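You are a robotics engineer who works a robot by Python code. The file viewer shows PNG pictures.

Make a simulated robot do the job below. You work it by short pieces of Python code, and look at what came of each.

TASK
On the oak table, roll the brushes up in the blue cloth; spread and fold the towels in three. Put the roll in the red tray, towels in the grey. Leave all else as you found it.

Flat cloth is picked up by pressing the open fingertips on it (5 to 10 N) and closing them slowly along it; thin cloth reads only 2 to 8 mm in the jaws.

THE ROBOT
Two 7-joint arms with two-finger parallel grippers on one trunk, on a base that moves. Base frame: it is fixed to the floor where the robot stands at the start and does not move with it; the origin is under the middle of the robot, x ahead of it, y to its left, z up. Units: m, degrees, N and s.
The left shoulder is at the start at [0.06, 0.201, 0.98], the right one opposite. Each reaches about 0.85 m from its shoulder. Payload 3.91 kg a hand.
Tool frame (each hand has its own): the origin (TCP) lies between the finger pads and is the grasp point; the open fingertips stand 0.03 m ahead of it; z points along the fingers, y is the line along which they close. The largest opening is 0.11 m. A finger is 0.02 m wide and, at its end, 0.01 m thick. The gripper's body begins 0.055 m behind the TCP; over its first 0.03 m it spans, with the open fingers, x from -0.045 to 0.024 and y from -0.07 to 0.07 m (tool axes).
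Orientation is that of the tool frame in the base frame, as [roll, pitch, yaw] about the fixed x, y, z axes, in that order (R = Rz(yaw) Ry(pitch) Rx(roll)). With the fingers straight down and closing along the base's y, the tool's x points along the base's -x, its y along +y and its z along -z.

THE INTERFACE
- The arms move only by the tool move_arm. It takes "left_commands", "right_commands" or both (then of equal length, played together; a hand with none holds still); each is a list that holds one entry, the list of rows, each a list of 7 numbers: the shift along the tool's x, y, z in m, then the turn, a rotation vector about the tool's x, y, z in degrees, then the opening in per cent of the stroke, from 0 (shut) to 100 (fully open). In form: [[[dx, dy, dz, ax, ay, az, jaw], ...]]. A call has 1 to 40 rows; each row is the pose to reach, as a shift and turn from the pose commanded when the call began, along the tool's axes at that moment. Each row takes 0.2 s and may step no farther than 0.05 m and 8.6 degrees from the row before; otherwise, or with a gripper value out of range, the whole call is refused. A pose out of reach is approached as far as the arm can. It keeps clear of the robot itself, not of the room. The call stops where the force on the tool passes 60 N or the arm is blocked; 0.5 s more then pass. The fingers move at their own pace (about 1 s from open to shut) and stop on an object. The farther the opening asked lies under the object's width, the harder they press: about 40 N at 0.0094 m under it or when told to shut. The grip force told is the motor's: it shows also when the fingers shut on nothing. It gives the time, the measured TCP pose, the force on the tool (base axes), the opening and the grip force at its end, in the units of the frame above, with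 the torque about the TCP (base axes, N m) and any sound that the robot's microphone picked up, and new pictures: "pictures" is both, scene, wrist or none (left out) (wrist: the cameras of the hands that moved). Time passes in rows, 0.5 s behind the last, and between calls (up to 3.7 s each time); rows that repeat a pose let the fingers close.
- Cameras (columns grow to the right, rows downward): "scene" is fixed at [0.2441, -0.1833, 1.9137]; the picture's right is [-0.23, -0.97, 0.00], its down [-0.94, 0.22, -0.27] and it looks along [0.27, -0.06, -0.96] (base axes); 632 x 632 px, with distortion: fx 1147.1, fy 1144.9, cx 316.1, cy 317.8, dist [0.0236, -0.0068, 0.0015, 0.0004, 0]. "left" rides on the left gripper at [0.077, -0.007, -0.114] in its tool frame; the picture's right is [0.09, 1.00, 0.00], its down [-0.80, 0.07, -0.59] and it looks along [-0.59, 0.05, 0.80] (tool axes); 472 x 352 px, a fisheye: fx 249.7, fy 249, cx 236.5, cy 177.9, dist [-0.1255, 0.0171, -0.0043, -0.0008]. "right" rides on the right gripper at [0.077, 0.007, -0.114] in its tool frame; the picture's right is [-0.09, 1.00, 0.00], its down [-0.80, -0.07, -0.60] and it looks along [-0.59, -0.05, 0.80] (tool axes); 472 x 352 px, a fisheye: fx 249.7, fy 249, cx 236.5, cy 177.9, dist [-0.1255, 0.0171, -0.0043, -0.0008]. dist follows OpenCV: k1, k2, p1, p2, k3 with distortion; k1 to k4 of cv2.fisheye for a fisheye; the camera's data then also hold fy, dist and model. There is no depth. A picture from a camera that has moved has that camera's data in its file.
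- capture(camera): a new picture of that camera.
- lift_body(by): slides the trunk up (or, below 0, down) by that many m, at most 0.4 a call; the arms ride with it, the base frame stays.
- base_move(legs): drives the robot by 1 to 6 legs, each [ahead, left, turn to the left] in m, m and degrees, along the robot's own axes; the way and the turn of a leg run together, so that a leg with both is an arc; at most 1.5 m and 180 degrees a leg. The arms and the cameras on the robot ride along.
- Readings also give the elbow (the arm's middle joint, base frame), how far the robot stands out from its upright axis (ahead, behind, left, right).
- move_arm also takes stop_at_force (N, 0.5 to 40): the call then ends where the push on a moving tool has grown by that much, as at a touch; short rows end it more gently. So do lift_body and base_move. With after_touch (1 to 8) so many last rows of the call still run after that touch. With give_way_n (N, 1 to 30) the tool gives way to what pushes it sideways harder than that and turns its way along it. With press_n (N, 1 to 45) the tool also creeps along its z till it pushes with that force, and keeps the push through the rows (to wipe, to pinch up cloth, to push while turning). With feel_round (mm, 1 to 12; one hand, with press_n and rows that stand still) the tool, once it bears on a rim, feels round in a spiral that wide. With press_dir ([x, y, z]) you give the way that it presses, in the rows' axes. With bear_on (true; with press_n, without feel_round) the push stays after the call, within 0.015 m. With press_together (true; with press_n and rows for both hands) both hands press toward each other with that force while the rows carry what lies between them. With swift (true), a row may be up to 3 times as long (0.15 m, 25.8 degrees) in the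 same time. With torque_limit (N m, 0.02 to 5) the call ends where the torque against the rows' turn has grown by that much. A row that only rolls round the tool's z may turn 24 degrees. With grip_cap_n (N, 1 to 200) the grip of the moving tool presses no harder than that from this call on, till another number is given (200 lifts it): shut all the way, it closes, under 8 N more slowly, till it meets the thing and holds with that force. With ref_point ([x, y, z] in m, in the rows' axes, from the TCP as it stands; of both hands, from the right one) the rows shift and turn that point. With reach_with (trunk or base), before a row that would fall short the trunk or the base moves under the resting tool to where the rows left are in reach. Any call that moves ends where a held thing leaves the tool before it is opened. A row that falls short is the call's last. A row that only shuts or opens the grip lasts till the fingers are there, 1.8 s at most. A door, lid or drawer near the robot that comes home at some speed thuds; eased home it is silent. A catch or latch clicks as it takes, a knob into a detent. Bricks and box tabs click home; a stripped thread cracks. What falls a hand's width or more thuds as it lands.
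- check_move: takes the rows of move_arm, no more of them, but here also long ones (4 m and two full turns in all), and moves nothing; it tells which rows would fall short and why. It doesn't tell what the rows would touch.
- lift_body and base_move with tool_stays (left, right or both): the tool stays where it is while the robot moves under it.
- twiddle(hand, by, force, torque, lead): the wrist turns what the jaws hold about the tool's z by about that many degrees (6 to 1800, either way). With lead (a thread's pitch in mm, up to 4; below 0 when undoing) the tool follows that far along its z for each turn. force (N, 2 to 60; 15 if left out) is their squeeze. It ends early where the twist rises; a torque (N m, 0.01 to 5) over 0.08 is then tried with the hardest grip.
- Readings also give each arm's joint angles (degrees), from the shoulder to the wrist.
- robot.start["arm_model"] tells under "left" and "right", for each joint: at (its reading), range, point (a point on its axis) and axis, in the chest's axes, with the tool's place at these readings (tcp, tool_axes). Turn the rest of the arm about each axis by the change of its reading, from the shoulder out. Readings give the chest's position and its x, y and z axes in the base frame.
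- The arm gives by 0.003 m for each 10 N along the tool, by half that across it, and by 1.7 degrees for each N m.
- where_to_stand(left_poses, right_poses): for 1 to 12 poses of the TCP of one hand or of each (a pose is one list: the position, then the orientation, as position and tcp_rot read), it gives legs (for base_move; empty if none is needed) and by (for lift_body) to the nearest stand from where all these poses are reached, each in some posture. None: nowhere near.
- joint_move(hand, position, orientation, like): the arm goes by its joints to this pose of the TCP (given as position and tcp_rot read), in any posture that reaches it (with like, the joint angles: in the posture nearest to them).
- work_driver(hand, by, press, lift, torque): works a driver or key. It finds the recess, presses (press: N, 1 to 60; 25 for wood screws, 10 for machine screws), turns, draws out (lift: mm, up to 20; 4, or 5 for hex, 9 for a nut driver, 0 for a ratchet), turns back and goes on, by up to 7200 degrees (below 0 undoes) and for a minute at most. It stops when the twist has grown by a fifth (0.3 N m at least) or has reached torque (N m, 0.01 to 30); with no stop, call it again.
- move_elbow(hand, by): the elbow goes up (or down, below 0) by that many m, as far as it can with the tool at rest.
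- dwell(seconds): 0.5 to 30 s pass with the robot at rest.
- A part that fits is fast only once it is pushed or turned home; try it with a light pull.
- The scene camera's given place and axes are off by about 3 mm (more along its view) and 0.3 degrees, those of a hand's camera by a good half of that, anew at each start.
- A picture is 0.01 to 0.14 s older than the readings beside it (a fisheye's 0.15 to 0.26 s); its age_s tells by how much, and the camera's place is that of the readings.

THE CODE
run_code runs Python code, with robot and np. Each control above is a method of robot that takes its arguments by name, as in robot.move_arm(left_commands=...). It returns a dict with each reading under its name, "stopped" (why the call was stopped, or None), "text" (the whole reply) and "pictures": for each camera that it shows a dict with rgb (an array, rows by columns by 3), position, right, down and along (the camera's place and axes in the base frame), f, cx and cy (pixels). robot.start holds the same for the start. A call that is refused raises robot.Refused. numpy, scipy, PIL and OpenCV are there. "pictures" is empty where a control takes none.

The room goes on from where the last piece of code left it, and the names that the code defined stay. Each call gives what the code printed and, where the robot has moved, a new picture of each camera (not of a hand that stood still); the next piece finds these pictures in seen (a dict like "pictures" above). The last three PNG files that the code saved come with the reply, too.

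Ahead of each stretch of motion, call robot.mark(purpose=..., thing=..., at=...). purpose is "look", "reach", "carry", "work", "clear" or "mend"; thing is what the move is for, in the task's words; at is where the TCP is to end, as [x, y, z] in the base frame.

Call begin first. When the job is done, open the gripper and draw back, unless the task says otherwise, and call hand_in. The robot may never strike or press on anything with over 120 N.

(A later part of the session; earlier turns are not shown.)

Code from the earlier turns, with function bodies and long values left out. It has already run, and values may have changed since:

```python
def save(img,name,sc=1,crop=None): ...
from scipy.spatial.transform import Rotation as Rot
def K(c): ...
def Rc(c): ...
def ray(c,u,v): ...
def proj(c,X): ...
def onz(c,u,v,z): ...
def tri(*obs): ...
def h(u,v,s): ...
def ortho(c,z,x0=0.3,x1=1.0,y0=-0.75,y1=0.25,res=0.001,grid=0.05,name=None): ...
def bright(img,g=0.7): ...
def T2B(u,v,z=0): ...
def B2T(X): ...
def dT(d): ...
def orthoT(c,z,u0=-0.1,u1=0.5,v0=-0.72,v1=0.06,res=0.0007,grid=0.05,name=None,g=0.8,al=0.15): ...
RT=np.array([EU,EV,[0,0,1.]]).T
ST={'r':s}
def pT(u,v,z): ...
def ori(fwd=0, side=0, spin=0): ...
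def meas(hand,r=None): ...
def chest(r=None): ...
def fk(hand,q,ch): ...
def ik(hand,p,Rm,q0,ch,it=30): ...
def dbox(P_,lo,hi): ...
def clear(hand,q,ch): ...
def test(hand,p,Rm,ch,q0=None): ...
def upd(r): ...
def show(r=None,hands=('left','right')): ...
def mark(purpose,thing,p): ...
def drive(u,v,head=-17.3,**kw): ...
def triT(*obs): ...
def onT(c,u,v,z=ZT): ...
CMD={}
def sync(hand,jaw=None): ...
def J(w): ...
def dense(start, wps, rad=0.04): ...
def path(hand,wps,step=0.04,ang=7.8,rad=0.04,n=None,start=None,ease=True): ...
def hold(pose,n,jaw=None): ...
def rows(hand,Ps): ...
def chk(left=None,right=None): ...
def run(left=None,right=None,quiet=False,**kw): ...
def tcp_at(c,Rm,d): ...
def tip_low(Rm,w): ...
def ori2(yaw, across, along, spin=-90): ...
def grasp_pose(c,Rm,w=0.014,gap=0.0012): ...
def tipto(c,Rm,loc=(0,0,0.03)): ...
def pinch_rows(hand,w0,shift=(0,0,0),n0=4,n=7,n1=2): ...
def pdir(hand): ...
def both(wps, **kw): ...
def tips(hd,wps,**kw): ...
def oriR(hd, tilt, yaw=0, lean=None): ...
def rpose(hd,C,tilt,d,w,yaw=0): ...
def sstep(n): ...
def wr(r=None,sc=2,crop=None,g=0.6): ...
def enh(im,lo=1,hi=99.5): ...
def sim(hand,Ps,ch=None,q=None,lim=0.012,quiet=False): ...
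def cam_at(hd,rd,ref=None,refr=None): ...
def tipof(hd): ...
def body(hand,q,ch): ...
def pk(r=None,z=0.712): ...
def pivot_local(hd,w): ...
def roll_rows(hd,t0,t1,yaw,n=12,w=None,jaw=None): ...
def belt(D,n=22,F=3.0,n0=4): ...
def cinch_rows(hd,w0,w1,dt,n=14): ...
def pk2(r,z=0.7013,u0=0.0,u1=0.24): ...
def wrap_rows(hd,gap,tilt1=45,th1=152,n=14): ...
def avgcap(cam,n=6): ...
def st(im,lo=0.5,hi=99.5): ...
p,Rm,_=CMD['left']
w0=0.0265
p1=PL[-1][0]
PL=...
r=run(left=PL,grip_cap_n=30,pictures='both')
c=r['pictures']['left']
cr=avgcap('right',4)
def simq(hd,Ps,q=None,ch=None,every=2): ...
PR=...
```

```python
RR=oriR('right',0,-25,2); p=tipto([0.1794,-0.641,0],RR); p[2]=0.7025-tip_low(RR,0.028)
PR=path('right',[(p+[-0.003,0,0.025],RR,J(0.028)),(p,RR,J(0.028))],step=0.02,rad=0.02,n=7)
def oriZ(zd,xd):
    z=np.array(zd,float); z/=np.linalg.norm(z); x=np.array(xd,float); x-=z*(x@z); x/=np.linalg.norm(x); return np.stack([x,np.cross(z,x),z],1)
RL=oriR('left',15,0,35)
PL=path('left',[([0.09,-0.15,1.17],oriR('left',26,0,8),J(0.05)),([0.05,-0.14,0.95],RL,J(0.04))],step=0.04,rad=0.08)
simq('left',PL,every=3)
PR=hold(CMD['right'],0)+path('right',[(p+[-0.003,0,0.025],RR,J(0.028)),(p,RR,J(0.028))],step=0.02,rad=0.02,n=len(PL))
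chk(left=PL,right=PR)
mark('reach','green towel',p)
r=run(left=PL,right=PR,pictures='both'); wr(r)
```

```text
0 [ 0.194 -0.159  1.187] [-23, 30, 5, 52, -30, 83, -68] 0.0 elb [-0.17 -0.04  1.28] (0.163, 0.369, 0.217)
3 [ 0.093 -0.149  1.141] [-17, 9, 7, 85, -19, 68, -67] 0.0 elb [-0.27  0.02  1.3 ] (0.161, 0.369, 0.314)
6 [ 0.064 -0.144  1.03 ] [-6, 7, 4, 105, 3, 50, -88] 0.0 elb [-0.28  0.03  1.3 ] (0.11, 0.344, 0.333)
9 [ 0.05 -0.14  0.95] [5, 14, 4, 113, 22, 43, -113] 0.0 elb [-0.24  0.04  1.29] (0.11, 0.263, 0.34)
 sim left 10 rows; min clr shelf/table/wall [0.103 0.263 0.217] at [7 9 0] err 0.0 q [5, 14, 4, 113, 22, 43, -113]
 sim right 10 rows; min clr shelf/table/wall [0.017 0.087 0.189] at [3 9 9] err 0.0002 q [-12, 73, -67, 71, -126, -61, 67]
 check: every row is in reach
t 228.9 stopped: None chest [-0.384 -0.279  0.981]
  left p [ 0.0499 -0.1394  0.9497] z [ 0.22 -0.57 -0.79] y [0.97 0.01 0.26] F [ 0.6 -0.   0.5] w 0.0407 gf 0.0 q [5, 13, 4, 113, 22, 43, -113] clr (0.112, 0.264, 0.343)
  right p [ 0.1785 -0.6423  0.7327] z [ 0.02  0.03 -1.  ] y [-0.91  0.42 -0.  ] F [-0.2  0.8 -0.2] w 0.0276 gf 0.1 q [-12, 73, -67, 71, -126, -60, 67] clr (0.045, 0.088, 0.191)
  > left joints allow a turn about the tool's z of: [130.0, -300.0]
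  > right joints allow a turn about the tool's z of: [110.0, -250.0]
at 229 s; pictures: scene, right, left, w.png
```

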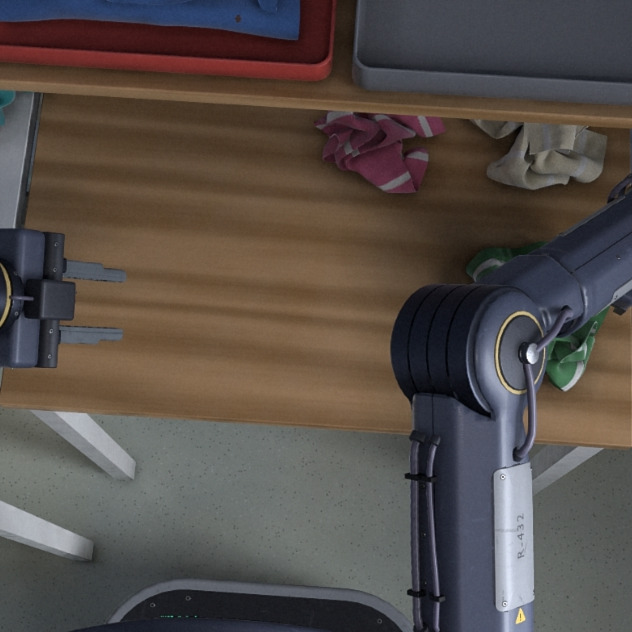

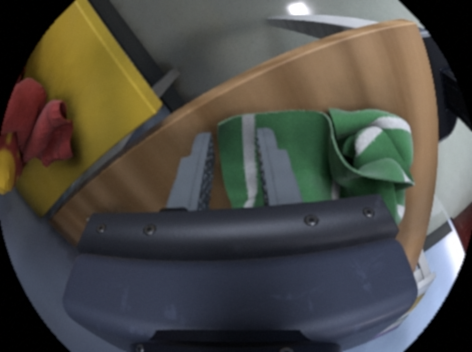

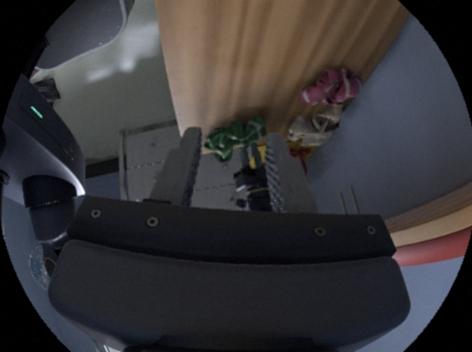

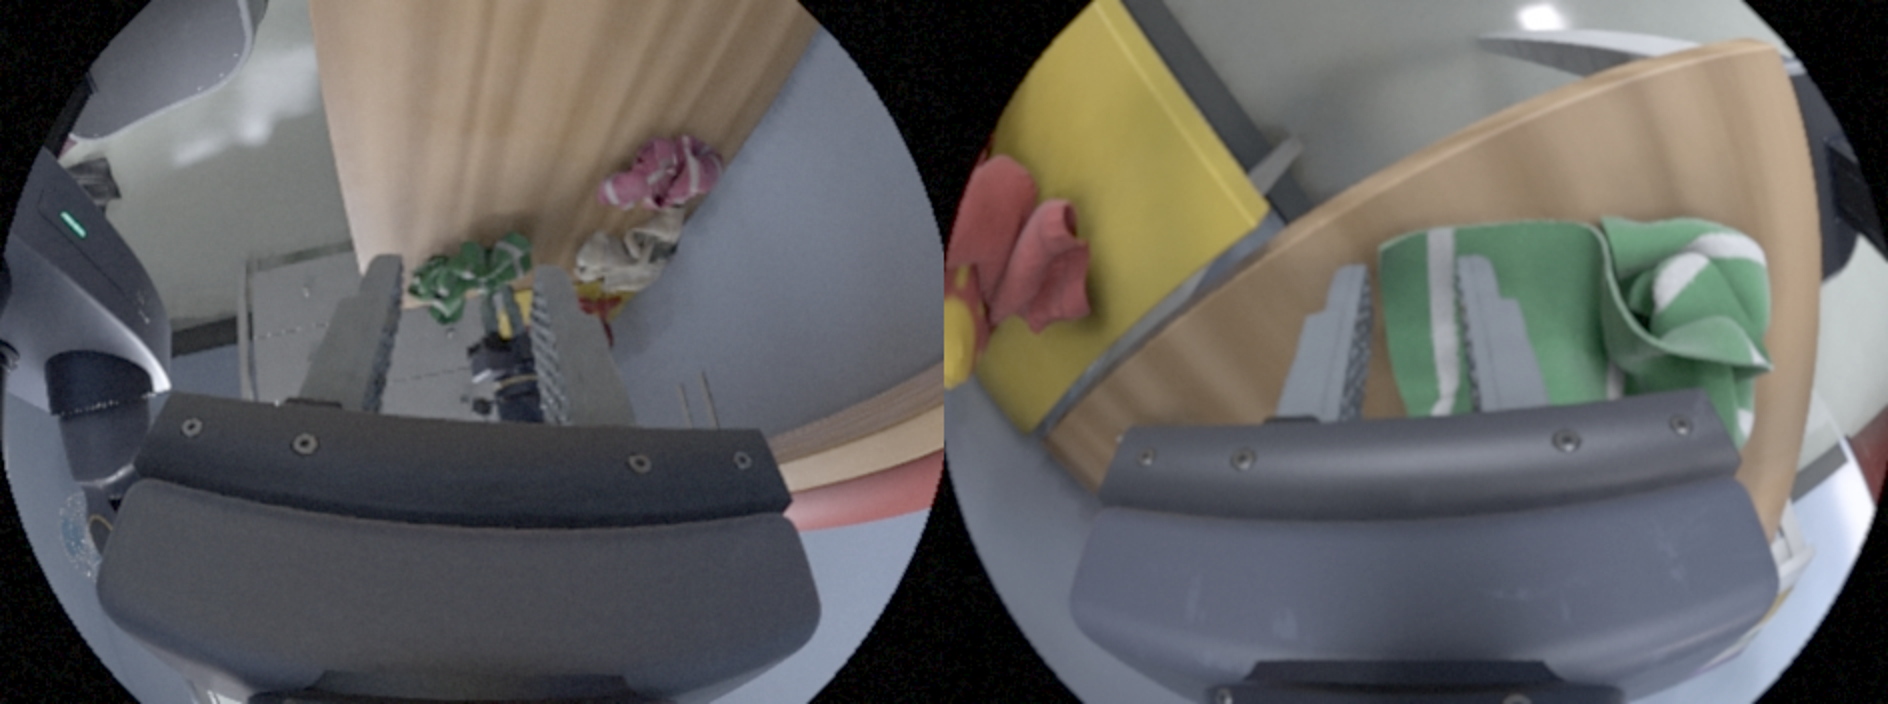

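```python
def pinch(hands,w0=0.028,F=6,shift=None,n=6,n0=3,**kw):
    PP={hd:pinch_rows(hd,w0,n0=n0,n=n,n1=2,shift=(shift or {}).get(hd,(0,0,0))) for hd in hands}
    return run(**PP,press_n=F,press_dir=pdir(hands[0]),grip_cap_n=30,**kw)
r=pinch(['right'],pictures='wrist'); wr(r,4,(130,60,350,220))
```

```text
t 237.2 stopped: None chest [-0.384 -0.279  0.981]
  right p [ 0.1788 -0.6423  0.7322] z [ 0.02  0.03 -1.  ] y [-0.91  0.42 -0.  ] F [-0.8  0.9  5.9] w 0.0019 gf 39.6 q [-12, 73, -67, 71, -126, -60, 67] clr (0.045, 0.088, 0.191)
  > right joints allow a turn about the tool's z of: [110.0, -250.0]
at 237 s; pictures: scene, right, w.png
```

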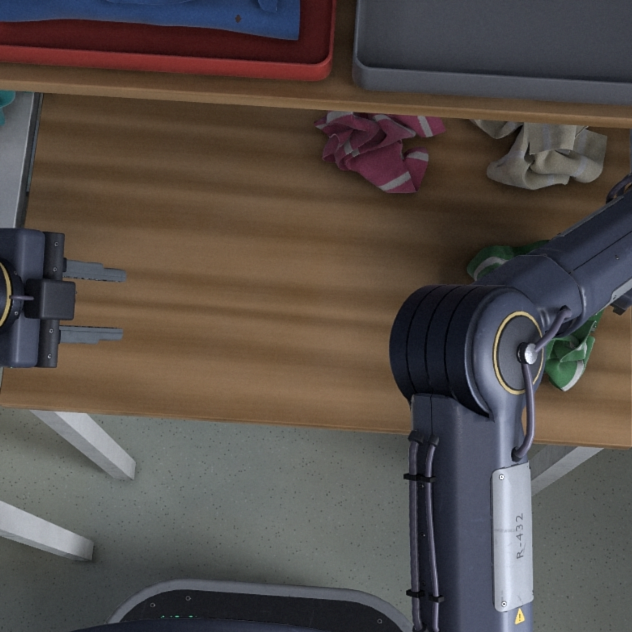

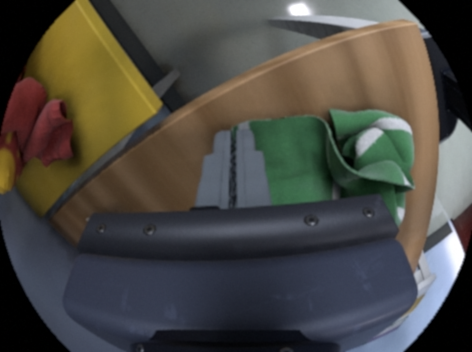

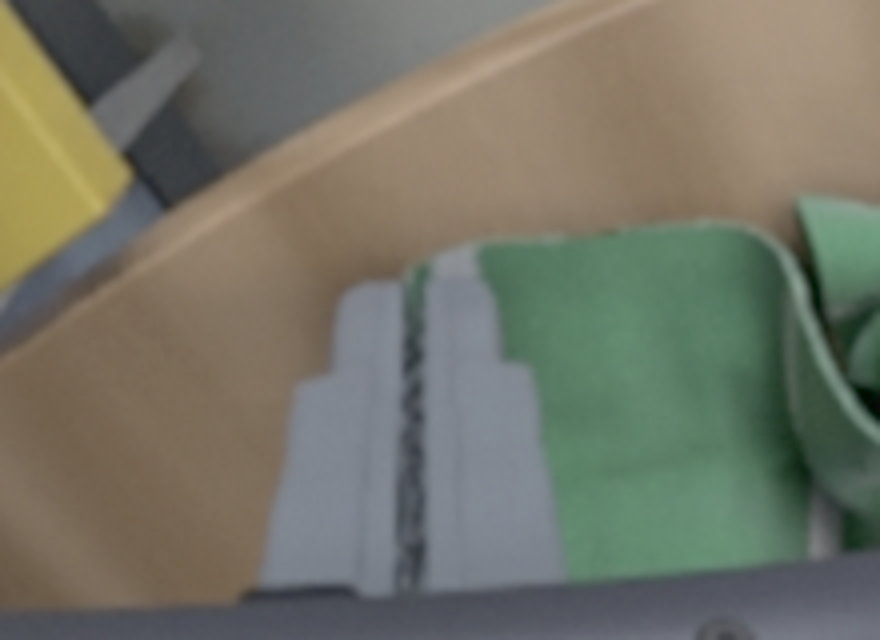

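```python
PR=tips('right',[([0.155,-0.625,0.745],oriR('right',8,-22,3)),([0.09,-0.55,0.92],oriR('right',20,-10,8)),([0.085,-0.40,1.11],oriR('right',32,0,12))],rad=0.06,step=0.036)
simq('right',PR,every=3); chk(right=PR)
mark('work','green towel',PR[-1][0])
r=run(right=PR,pictures='both')
cl=avgcap('left',3); cr=r['pictures']['right']
def rot180(im): return im[::-1,::-1]
save(np.hstack([rot180(bright(cl['rgb'],0.55)),bright(cr['rgb'],0.6)]),'w.png',2)
```

```text
0 [ 0.169 -0.636  0.746] [-15, 70, -67, 77, -125, -56, 63] 0.0 elb [-0.02 -0.44  1.12] (0.043, 0.097, 0.203)
3 [ 0.125 -0.599  0.837] [-32, 54, -72, 98, -125, -48, 50] 0.0 elb [-0.09 -0.41  1.22] (0.078, 0.174, 0.26)
6 [ 0.088 -0.558  0.93 ] [-52, 41, -85, 108, -132, -49, 48] 0.0 elb [-0.19 -0.4   1.28] (0.076, 0.257, 0.308)
9 [ 0.076 -0.497  1.019] [-75, 38, -99, 107, -137, -55, 55] 0.0 elb [-0.27 -0.38  1.3 ] (0.114, 0.335, 0.333)
12 [ 0.071 -0.431  1.104] [-89, 40, -107, 100, -138, -63, 63] 0.0 elb [-0.32 -0.36  1.3 ] (0.158, 0.371, 0.344)
14 [ 0.069 -0.406  1.135] [-93, 41, -108, 96, -138, -66, 65] 0.0002 elb [-0.34 -0.36  1.3 ] (0.182, 0.371, 0.347)
 sim right 15 rows; min clr shelf/table/wall [0.043 0.097 0.203] at [0 0 0] err 0.0002 q [-93, 41, -108, 96, -138, -66, 65]
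 check: every row is in reach
t 241.5 stopped: None chest [-0.384 -0.279  0.981]
  right p [ 0.0706 -0.4076  1.134 ] z [ 0.52  0.21 -0.83] y [-0.85  0.   -0.53] F [ 0.2  1.1 -0.7] w 0.0018 gf 40.2 q [-92, 42, -108, 96, -137, -66, 65] clr (0.183, 0.371, 0.348)
  > right joints allow a turn about the tool's z of: [120.0, -250.0]
at 242 s; pictures: scene, right, w.png
```

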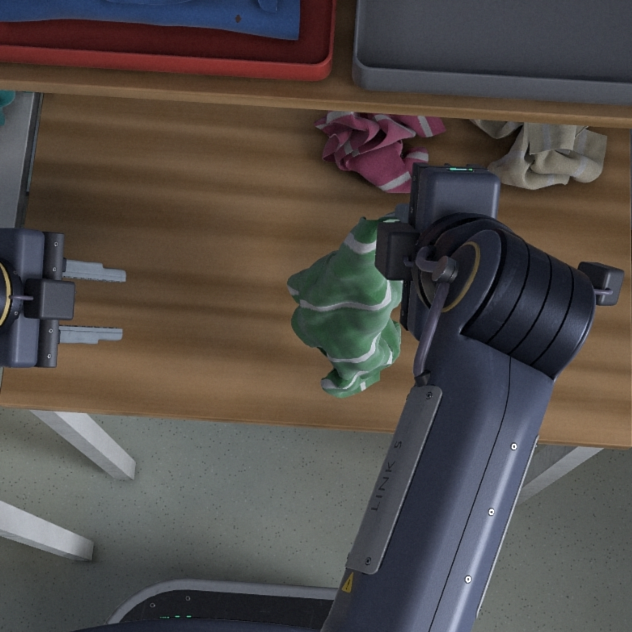

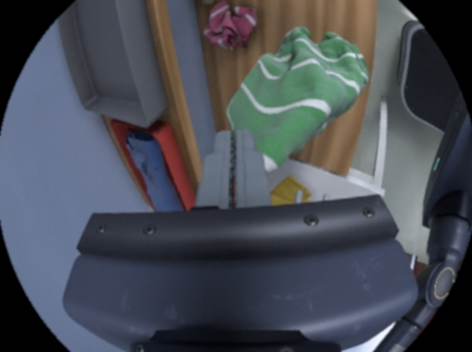

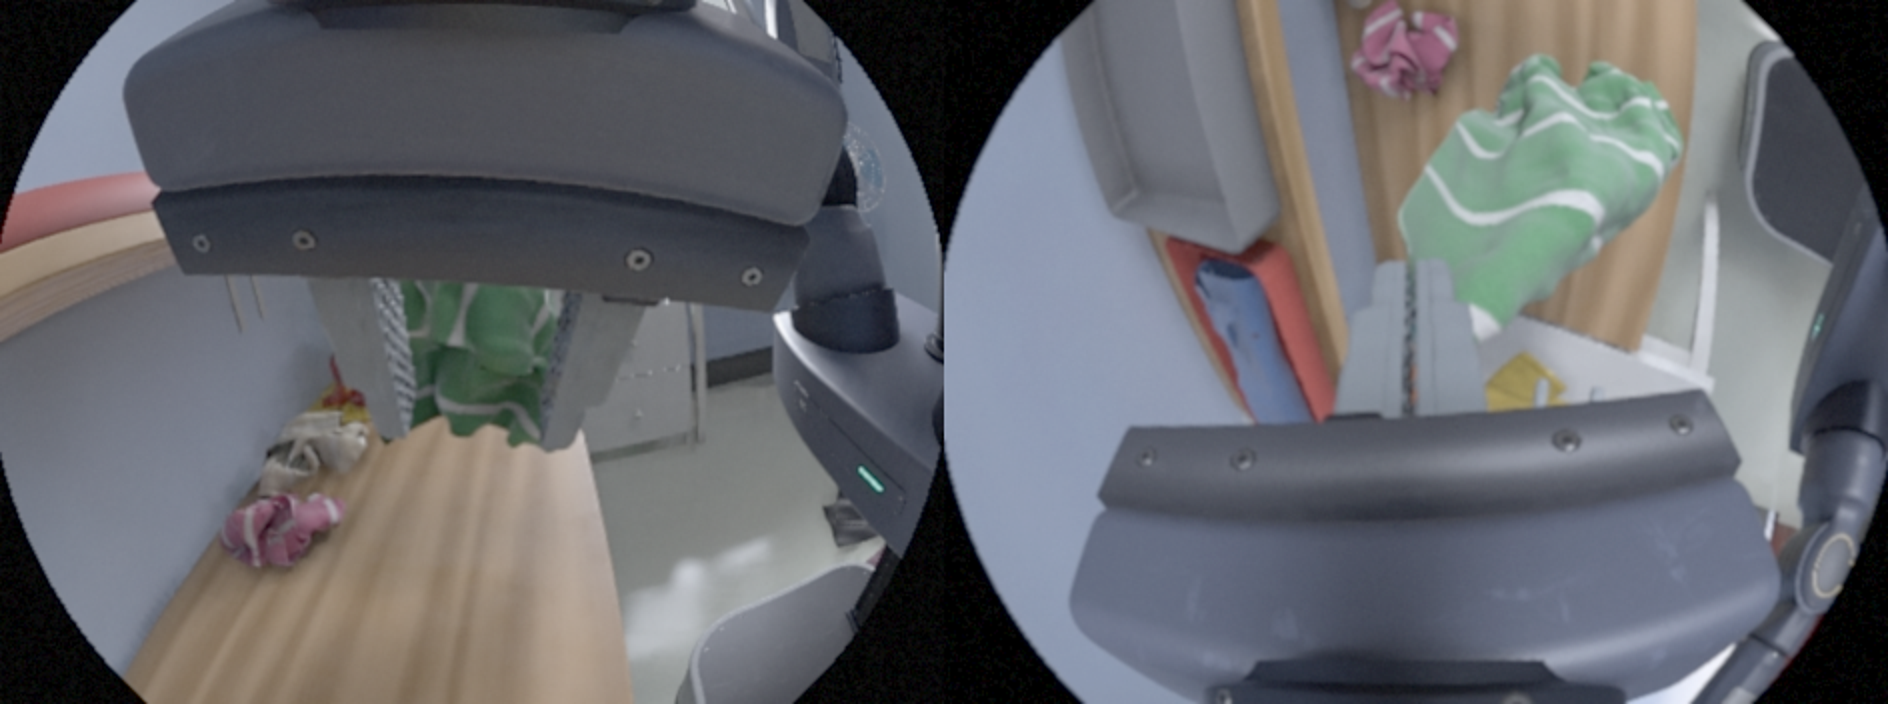

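```python
def swivel(hd,p,Rm,q0,sg,n=14,ch=None,pr=True):
    ch=ch or chest(); q=np.array(q0,float); out=[]
    for k in range(n):
        for _ in range(5):
            tp,tR,pts,ax=fk(hd,q,ch); Jm=np.vstack([np.cross(ax,tp-pts).T,0.3*ax.T]); nv=np.linalg.svd(Jm)[2][-1]
            d=fk(hd,q+nv,ch)[2][3]-pts[3]; t=np.cross(pts[5]-pts[1],pts[3]-pts[1])
            nv*=sg*np.sign(d@t); q,e=ik(hd,p,Rm,q+nv*3,ch)
        out.append(q.copy())
        if pr: print(q.round().astype(int).tolist(),round(e,4),fk(hd,q,ch)[2][3].round(2))
    return out
p,Rm,_=CMD['right']
SW=swivel('right',p,Rm,ST['r']['right_joint angles'],1,n=13)
cs=avgcap('scene',4); cr=avgcap('right',4); cl=avgcap('left',5)
save(bright(cs['rgb'],0.6),'a.png',6,(270,190,430,410))
save(bright(cr['rgb'],0.8),'b.png',6,(215,15,385,185))
save(rot180(bright(cl['rgb'],0.5)),'c.png',7,(180,125,300,240))
```

```text
[-95, 35, -104, 96, -146, -61, 71] 0.0 [-0.34 -0.39  1.31]
[-97, 28, -99, 96, -156, -58, 79] 0.0 [-0.35 -0.43  1.32]
[-98, 24, -96, 96, -162, -56, 83] 0.0002 [-0.35 -0.46  1.32]
[-98, 24, -96, 96, -162, -56, 83] 0.0002 [-0.35 -0.46  1.32]
[-98, 24, -96, 96, -162, -56, 83] 0.0002 [-0.35 -0.46  1.32]
[-98, 24, -96, 96, -162, -56, 83] 0.0002 [-0.35 -0.46  1.32]
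[-98, 24, -96, 96, -162, -56, 83] 0.0002 [-0.35 -0.46  1.32]
[-98, 24, -96, 96, -162, -56, 83] 0.0002 [-0.35 -0.46  1.32]
[-98, 24, -96, 96, -162, -56, 83] 0.0002 [-0.35 -0.46  1.32]
[-98, 24, -96, 96, -162, -56, 83] 0.0002 [-0.35 -0.46  1.32]
[-98, 24, -96, 96, -162, -56, 83] 0.0002 [-0.35 -0.46  1.32]
[-98, 24, -96, 96, -162, -56, 83] 0.0002 [-0.35 -0.46  1.32]
[-98, 24, -96, 96, -162, -56, 83] 0.0002 [-0.35 -0.46  1.32]
at 245 s; pictures: a.png, b.png, c.png
```

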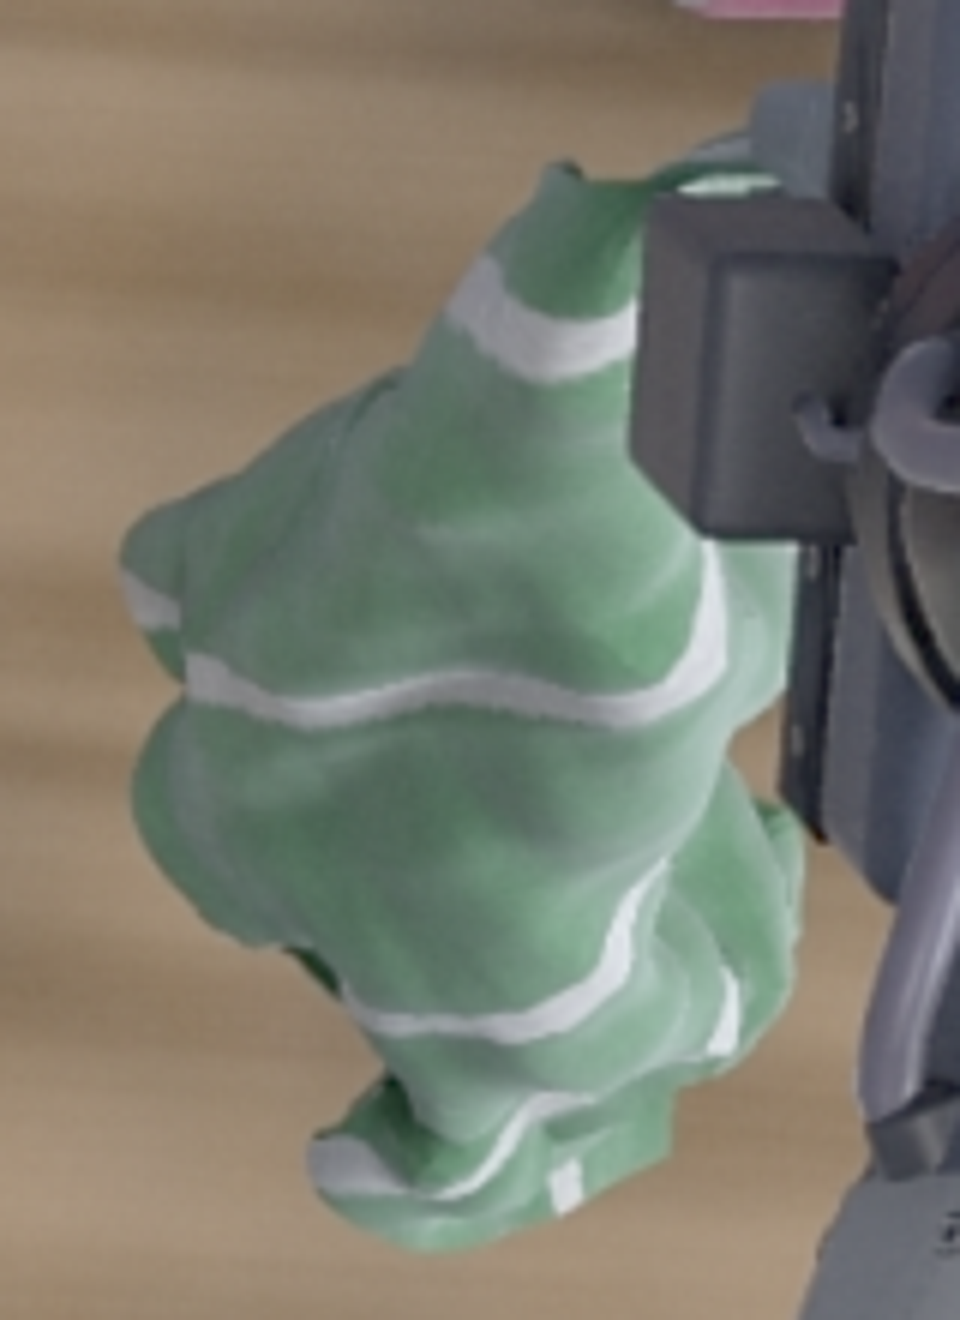

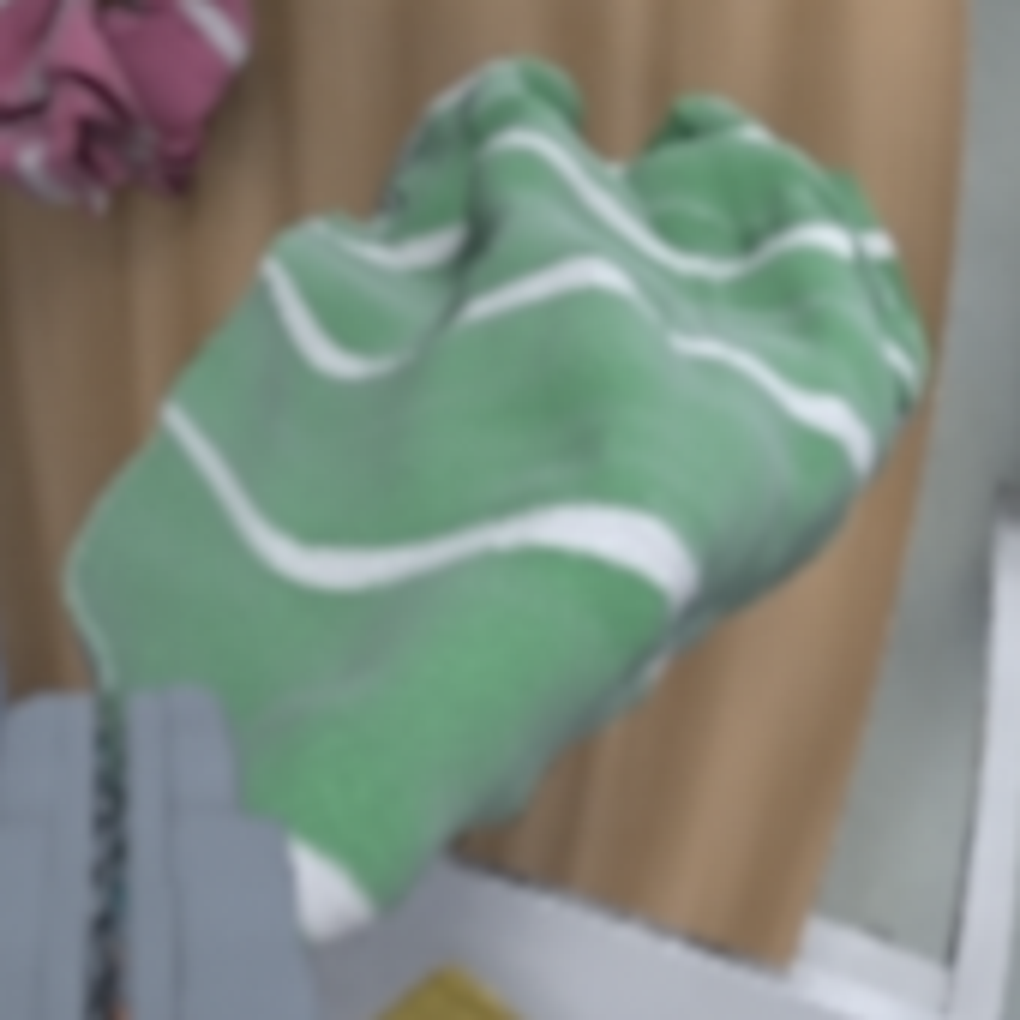

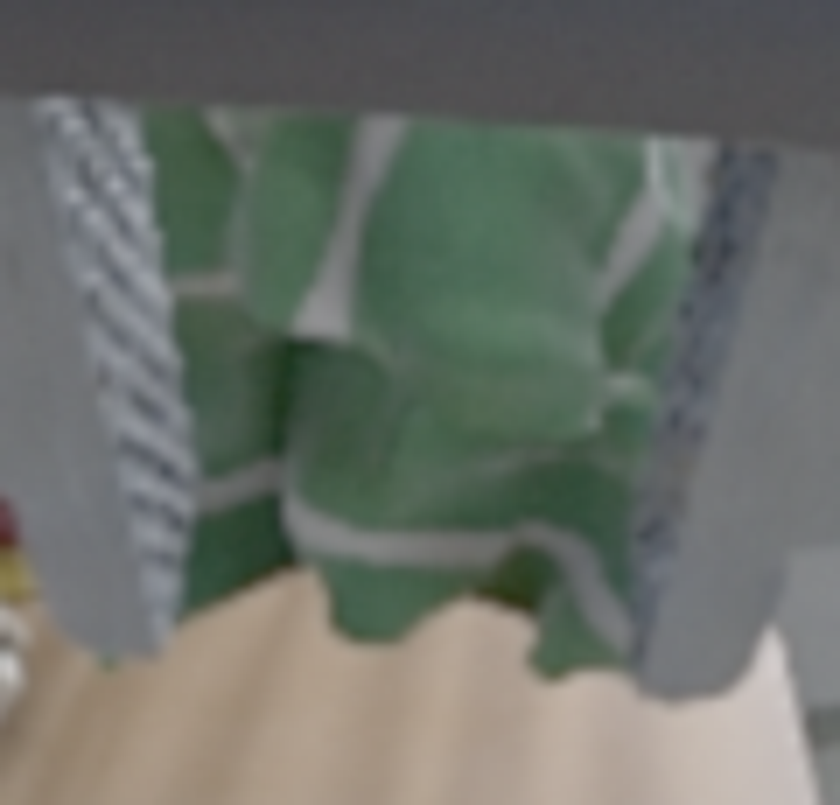

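```python
def cp(x,y,s,crop,rot=False):
    a=crop[0]+(x+.5)/s-.5; b=crop[1]+(y+.5)/s-.5
    return (471-a,351-b) if rot else (a,b)
S=lambda x,y:(cs,*cp(x,y,6,(270,190))); Lc=lambda x,y:(cl,*cp(x,y,7,(180,125),True)); Rr=lambda x,y:(cr,*cp(x,y,6,(215,15)))
print('B?',triT(S(125,545),Lc(252,310)))
print('B stripe end',triT(S(135,595),Lc(322,335)))
print('C?',triT(S(670,1150),Lc(550,675)),triT(S(670,1150),Rr(850,175)),triT(Rr(850,175),Lc(550,675)))
print('D?',triT(Rr(395,190),Lc(110,660)),triT(Rr(440,100),Lc(110,660)))
print('A',tipof('right'))
```

```text
B? (array([ 0.0967, -0.3075,  0.9137]), [0.0, 0.0])
B stripe end (array([ 0.0881, -0.3095,  0.9068]), [0.0027, 0.0027])
C? (array([ 0.053 , -0.4018,  0.7742]), [0.0129, 0.0129]) (array([ 0.0411, -0.4017,  0.7665]), [0.0004, 0.0004]) (array([ 0.053 , -0.4033,  0.7759]), [0.0127, 0.0127])
D? (array([ 0.1709, -0.3752,  0.8145]), [0.0025, 0.0025]) (array([ 0.1719, -0.4022,  0.7981]), [0.0071, 0.0071])
A [ 0.08615785 -0.40144646  1.10909814]
at 245 s; pictures: none, as the robot has not moved
```

```python
Rz=lambda a: Rot.from_euler('z',a,degrees=True).as_matrix()
R0r=CMD['right'][1]
PR=tips('right',[([0.125,-0.385,1.12],Rz(92)@R0r)],step=0.03,ang=6.5)
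simq('right',PR,every=3)
def oriH(head,down,cam='down'):
    # fingers point along heading (deg from +u, ccw), 'down' deg below horizontal; closing axis horizontal
    hd_,dn=np.radians(head),np.radians(down); z=[np.cos(hd_)*np.cos(dn),np.sin(hd_)*np.cos(dn),-np.sin(dn)]
    return oriZ(z,[0,0,-1] if cam=='down' else [0,0,1])
RL=oriH(-68,15)
PL=tips('left',[([-0.02,-0.255,0.945],RL,J(0.05))],n=len(PR))
simq('left',PL,every=3)
chk(left=PL,right=PR)
```

```text
0 [ 0.073 -0.407  1.134] [-91, 39, -106, 95, -137, -66, 62] 0.0 elb [-0.33 -0.37  1.3 ] (0.178, 0.371, 0.342)
3 [ 0.085 -0.406  1.137] [-82, 31, -95, 89, -139, -71, 47] 0.0 elb [-0.3  -0.42  1.31] (0.165, 0.371, 0.32)
6 [ 0.098 -0.404  1.139] [-65, 28, -79, 80, -139, -81, 31] 0.0 elb [-0.26 -0.44  1.31] (0.152, 0.371, 0.297)
9 [ 0.11  -0.403  1.141] [-50, 32, -68, 69, -136, -94, 17] 0.0 elb [-0.21 -0.45  1.3 ] (0.13, 0.371, 0.248)
12 [ 0.123 -0.401  1.143] [-37, 39, -59, 55, -134, -108, 4] 0.0 elb [-0.16 -0.45  1.27] (0.111, 0.371, 0.206)
15 [ 0.132 -0.4    1.145] [-21, 39, -26, 43, -151, -113, 4] 0.0001 elb [-0.13 -0.5   1.25] (0.09, 0.371, 0.182)
0 [ 0.047 -0.143  0.95 ] [6, 14, 5, 114, 24, 42, -113] 0.0 elb [-0.25  0.04  1.29] (0.114, 0.262, 0.344)
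3 [ 0.03  -0.161  0.95 ] [10, 13, 8, 119, 37, 41, -121] 0.0 elb [-0.25  0.05  1.29] (0.135, 0.252, 0.363)
6 [ 0.014 -0.179  0.951] [14, 12, 10, 124, 52, 40, -130] 0.0 elb [-0.25  0.05  1.28] (0.151, 0.232, 0.383)
9 [-0.003 -0.197  0.952] [17, 13, 13, 130, 67, 41, -141] 0.0 elb [-0.25  0.06  1.28] (0.168, 0.214, 0.401)
12 [-0.019 -0.215  0.952] [20, 15, 15, 136, 82, 44, -153] 0.0 elb [-0.24  0.06  1.28] (0.186, 0.201, 0.419)
15 [-0.031 -0.228  0.953] [21, 18, 16, 140, 93, 47, -162] 0.0001 elb [-0.23  0.07  1.27] (0.199, 0.195, 0.431)
 sim left 16 rows; min clr shelf/table/wall [0.114 0.195 0.344] at [ 0 15  0] err 0.0001 q [21, 18, 16, 140, 93, 47, -162]
 sim right 16 rows; min clr shelf/table/wall [0.09  0.371 0.182] at [15  0 15] err 0.0001 q [-21, 39, -26, 43, -151, -113, 4]
 check: every row is in reach
at 245 s; pictures: scene
```

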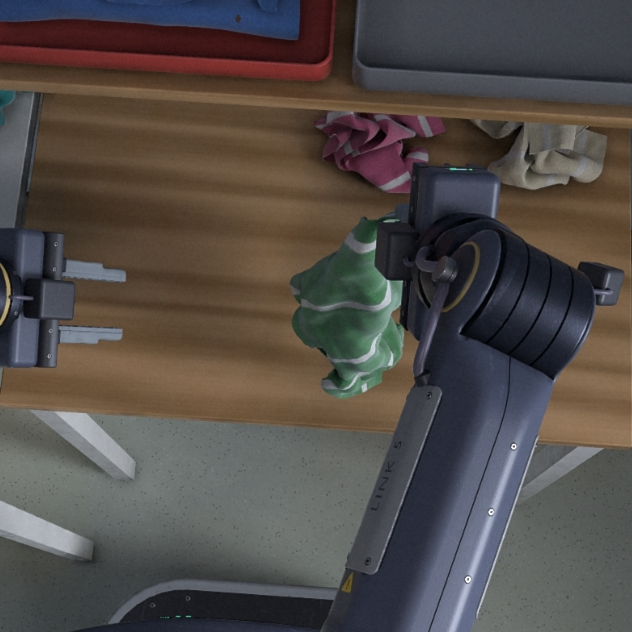

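```python
Ry=lambda a: Rot.from_euler('y',-a,degrees=True).as_matrix()   # tips fingers forward
Rx=lambda a: Rot.from_euler('x',a,degrees=True).as_matrix()
PR=tips('right',[([0.13,-0.385,1.11],Ry(16)@Rz(85)@R0r)],step=0.03,ang=6.5)
simq('right',PR,every=5)
RL=oriH(-82,15)
PL=tips('left',[([0.03,-0.215,0.925],RL,J(0.05))],n=len(PR))
simq('left',PL,every=5)
chk(left=PL,right=PR)
mark('reach','green towel',[0.05,-0.35,0.91])
r=run(left=PL,right=PR,pictures='both')
def views(n=3):
    global cs,cl,cr
    cs=avgcap('scene',n); cl=avgcap('left',n+1); cr=avgcap('right',n)
views()
save(rot180(bright(cl['rgb'],0.5)),'c.png',4,(110,130,360,352))
```

```text
0 [ 0.073 -0.407  1.134] [-91, 40, -107, 96, -137, -66, 61] 0.0 elb [-0.33 -0.37  1.3 ] (0.178, 0.371, 0.342)
5 [ 0.094 -0.405  1.135] [-79, 28, -89, 89, -141, -69, 34] 0.0 elb [-0.3  -0.44  1.32] (0.166, 0.371, 0.318)
10 [ 0.115 -0.403  1.135] [-56, 29, -69, 76, -139, -83, 5] 0.0 elb [-0.24 -0.46  1.31] (0.135, 0.371, 0.256)
14 [ 0.128 -0.401  1.135] [-44, 33, -61, 65, -138, -94, -11] 0.0001 elb [-0.19 -0.45  1.29] (0.101, 0.371, 0.222)
0 [ 0.049 -0.141  0.949] [6, 14, 5, 113, 24, 43, -114] 0.0 elb [-0.24  0.04  1.29] (0.112, 0.261, 0.342)
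5 [ 0.04  -0.158  0.943] [15, 18, 8, 115, 42, 48, -127] 0.0 elb [-0.22  0.06  1.27] (0.121, 0.228, 0.349)
10 [ 0.031 -0.176  0.937] [21, 25, 12, 117, 55, 54, -138] 0.0 elb [-0.19  0.08  1.25] (0.126, 0.184, 0.357)
14 [ 0.026 -0.186  0.933] [25, 29, 13, 118, 62, 58, -143] 0.0001 elb [-0.17  0.09  1.23] (0.131, 0.158, 0.36)
 sim left 15 rows; min clr shelf/table/wall [0.112 0.158 0.342] at [ 0 14  0] err 0.0001 q [25, 29, 13, 118, 62, 58, -143]
 sim right 15 rows; min clr shelf/table/wall [0.101 0.371 0.222] at [14  0 14] err 0.0001 q [-44, 33, -61, 65, -138, -94, -11]
 check: every row is in reach
t 248.0 stopped: None chest [-0.384 -0.279  0.981]
  left p [ 0.0261 -0.186   0.9324] z [ 0.13 -0.96 -0.26] y [ 0.99  0.13 -0.  ] F [ 0.6 -0.2  0.6] w 0.0497 gf 0.1 q [25, 29, 14, 118, 61, 59, -143] clr (0.132, 0.158, 0.362)
  right p [ 0.1281 -0.4007  1.1357] z [ 0.07  0.54 -0.84] y [ 0.07 -0.84 -0.53] F [-0.2  0.9 -0.6] w 0.0018 gf 40.1 q [-45, 33, -62, 65, -138, -94, -11] clr (0.103, 0.371, 0.224)
  > left joints allow a turn about the tool's z of: [30.0, -320.0]
  > right joints allow a turn about the tool's z of: [190.0, -170.0]
at 248 s; pictures: scene, right, left, c.png
```

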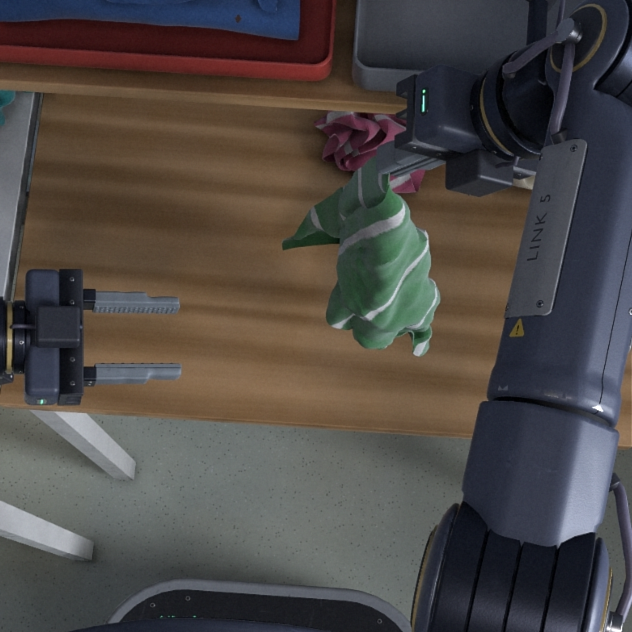

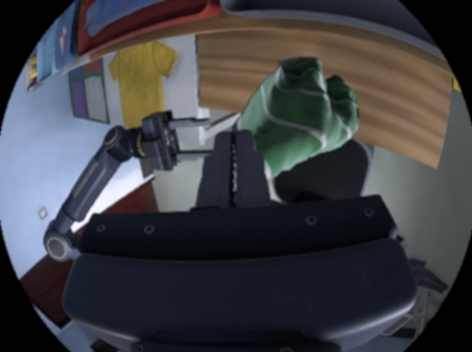

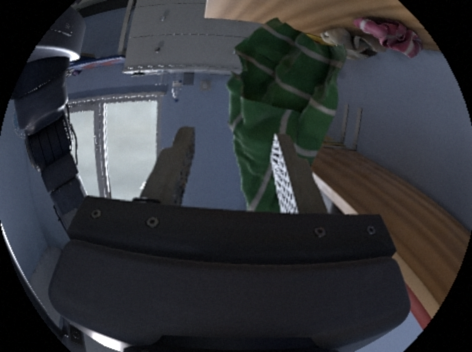

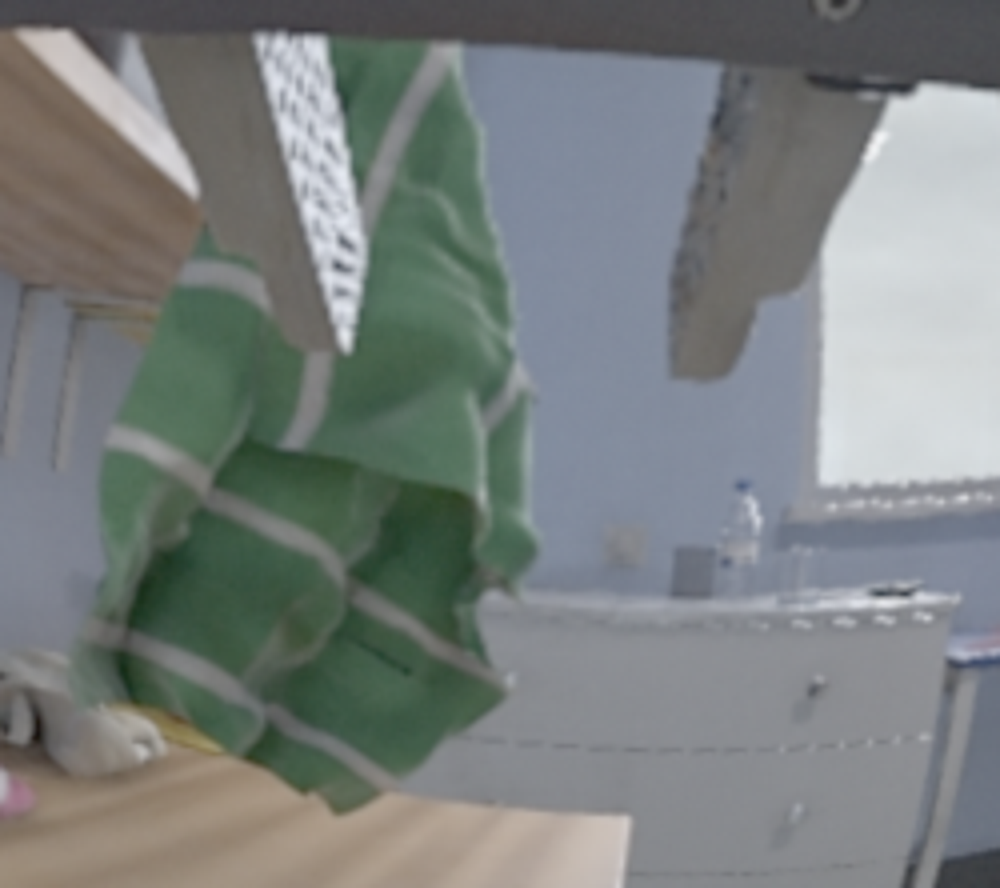

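```python
save(bright(cs['rgb'],0.6),'a.png',5,(270,130,450,370))
save(rot180(bright(cl['rgb'],0.45)),'c.png',6,(115,135,255,345))
S0=lambda x,y:(cs,x,y)
L4=lambda x,y:(cl,*cp(x,y,4,(110,130),True))
print('D',triT(S0(282,247),L4(85,700)))
print('fold',triT(S0(328,321),L4(482,497)), triT(S0(328,321),L4(480,400)))
print('A',tipof('right'), 'camL',B2T(np.array(cl['position'])))
for nm,px in (('B',(248,440)),('Bstripe',(295,447)),('fold',(482,497)),('C',(335,812))):
    o,d=ray(*L4(*px)); o=B2T(o); d=RT.T@d
    print(nm,[ (o+d*(v-o[1])/d[1]).round(3).tolist() for v in (-0.32,-0.35,-0.38,-0.41)])
```

```text
D (array([ 0.1569, -0.2942,  0.8201]), [0.0045, 0.0045])
fold (array([ 0.0585, -0.3451,  0.9022]), [0.0051, 0.0051]) (array([ 0.0562, -0.3444,  0.9301]), [0.0004, 0.0004])
A [ 0.13024392 -0.38462204  1.1104954 ] camL [ 0.00254132 -0.05691926  0.8877    ]
B [[0.118, -0.32, 0.908], [0.132, -0.35, 0.911], [0.145, -0.38, 0.913], [0.158, -0.41, 0.916]]
Bstripe [[0.103, -0.32, 0.908], [0.115, -0.35, 0.911], [0.127, -0.38, 0.913], [0.138, -0.41, 0.915]]
fold [[0.049, -0.32, 0.9], [0.054, -0.35, 0.901], [0.06, -0.38, 0.902], [0.065, -0.41, 0.904]]
C [[0.082, -0.32, 0.796], [0.092, -0.35, 0.786], [0.101, -0.38, 0.775], [0.11, -0.41, 0.765]]
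at 248 s; pictures: a.png, c.png
```

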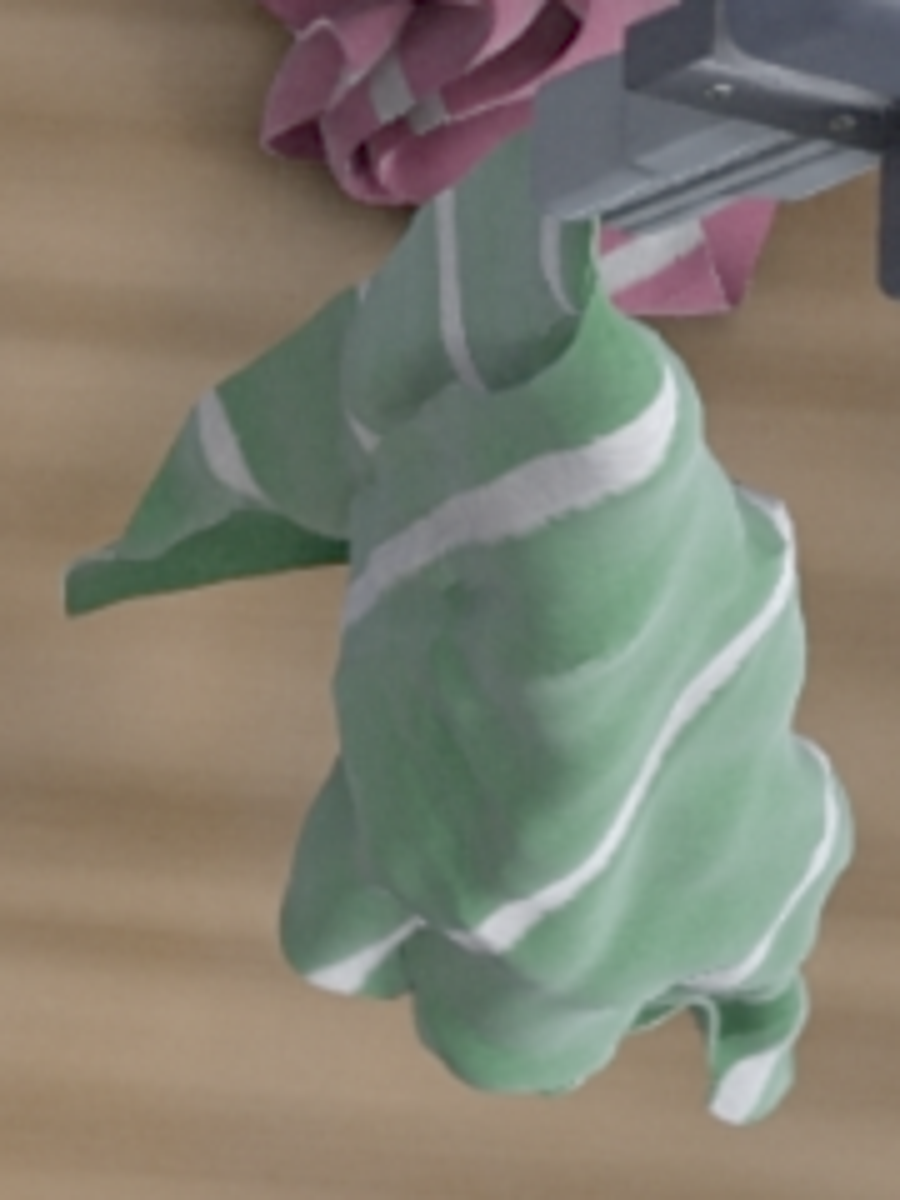

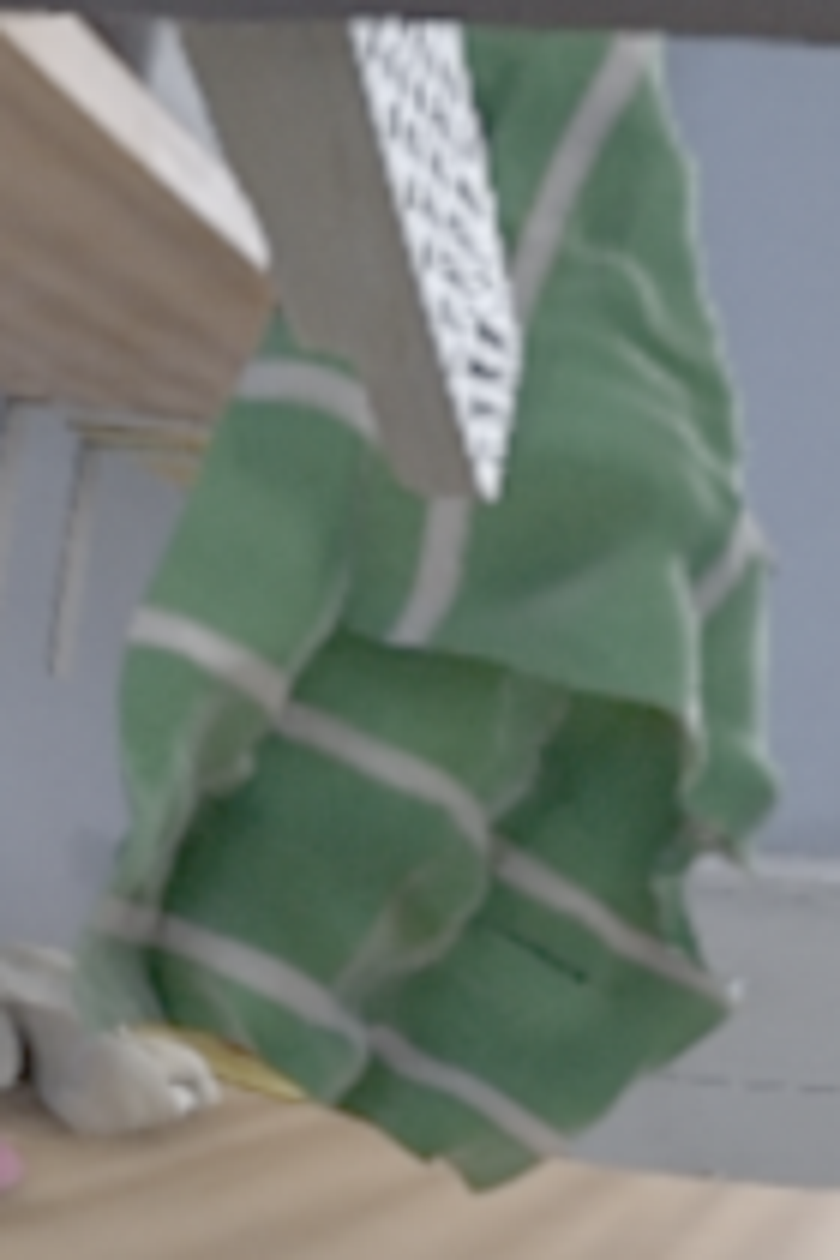

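```python
L6=lambda x,y:(cl,*cp(x,y,6,(115,135),True)); S5=lambda x,y:(cs,*cp(x,y,5,(270,130)))
print('stripe4 edge',triT(S5(207,390),L6(130,622)),'D',triT(S5(68,612),L6(85,1020)),triT(S5(66,570),L6(95,915)),triT(S5(120,545),L6(95,915)))
RL=oriH(-72,15); D=np.array([0.156,-0.294,0.826])
PL=tips('left',[(D-RL[:,2]*0.03+[0,0,0.006],RL,J(0.05))],step=0.03)
simq('left',PL); chk(left=PL)
r=run(left=PL,pictures='both'); views()
save(bright(cs['rgb'],0.6),'a.png',5,(220,150,400,330))
save(rot180(bright(cl['rgb'],0.45)),'c.png',4,(120,135,350,352))
```

```text
stripe4 edge (array([ 0.1711, -0.3221,  0.9037]), [0.0021, 0.0021]) D (array([ 0.1557, -0.294 ,  0.8184]), [0.0008, 0.0008]) (array([ 0.1555, -0.2946,  0.842 ]), [0.0016, 0.0016]) (array([ 0.1621, -0.3049,  0.84  ]), [0.0017, 0.0017])
0 [ 0.037 -0.191  0.924] [25, 32, 14, 117, 62, 57, -144] 0.0 elb [-0.16  0.09  1.22] (0.124, 0.149, 0.35)
2 [ 0.077 -0.21   0.894] [23, 40, 15, 112, 67, 51, -147] 0.0 elb [-0.12  0.09  1.19] (0.107, 0.119, 0.314)
4 [ 0.116 -0.229  0.864] [21, 48, 16, 106, 72, 46, -150] 0.0 elb [-0.09  0.08  1.16] (0.105, 0.089, 0.278)
6 [ 0.138 -0.239  0.848] [20, 53, 17, 102, 75, 44, -152] 0.0001 elb [-0.07  0.08  1.14] (0.112, 0.073, 0.258)
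 sim left 7 rows; min clr shelf/table/wall [0.104 0.073 0.258] at [3 6 6] err 0.0001 q [20, 53, 17, 102, 75, 44, -152]
 check: every row is in reach
t 251.1 stopped: None chest [-0.384 -0.279  0.98 ]
  left p [ 0.1378 -0.2389  0.8475] z [ 0.3  -0.92 -0.26] y [0.95 0.31 0.  ] F [ 0.8 -0.3  0.5] w 0.0497 gf 0.1 q [20, 52, 16, 102, 75, 44, -153] clr (0.112, 0.073, 0.26)
  > left joints allow a turn about the tool's z of: [20.0, -320.0]
at 251 s; pictures: scene, left, a.png, c.png
```

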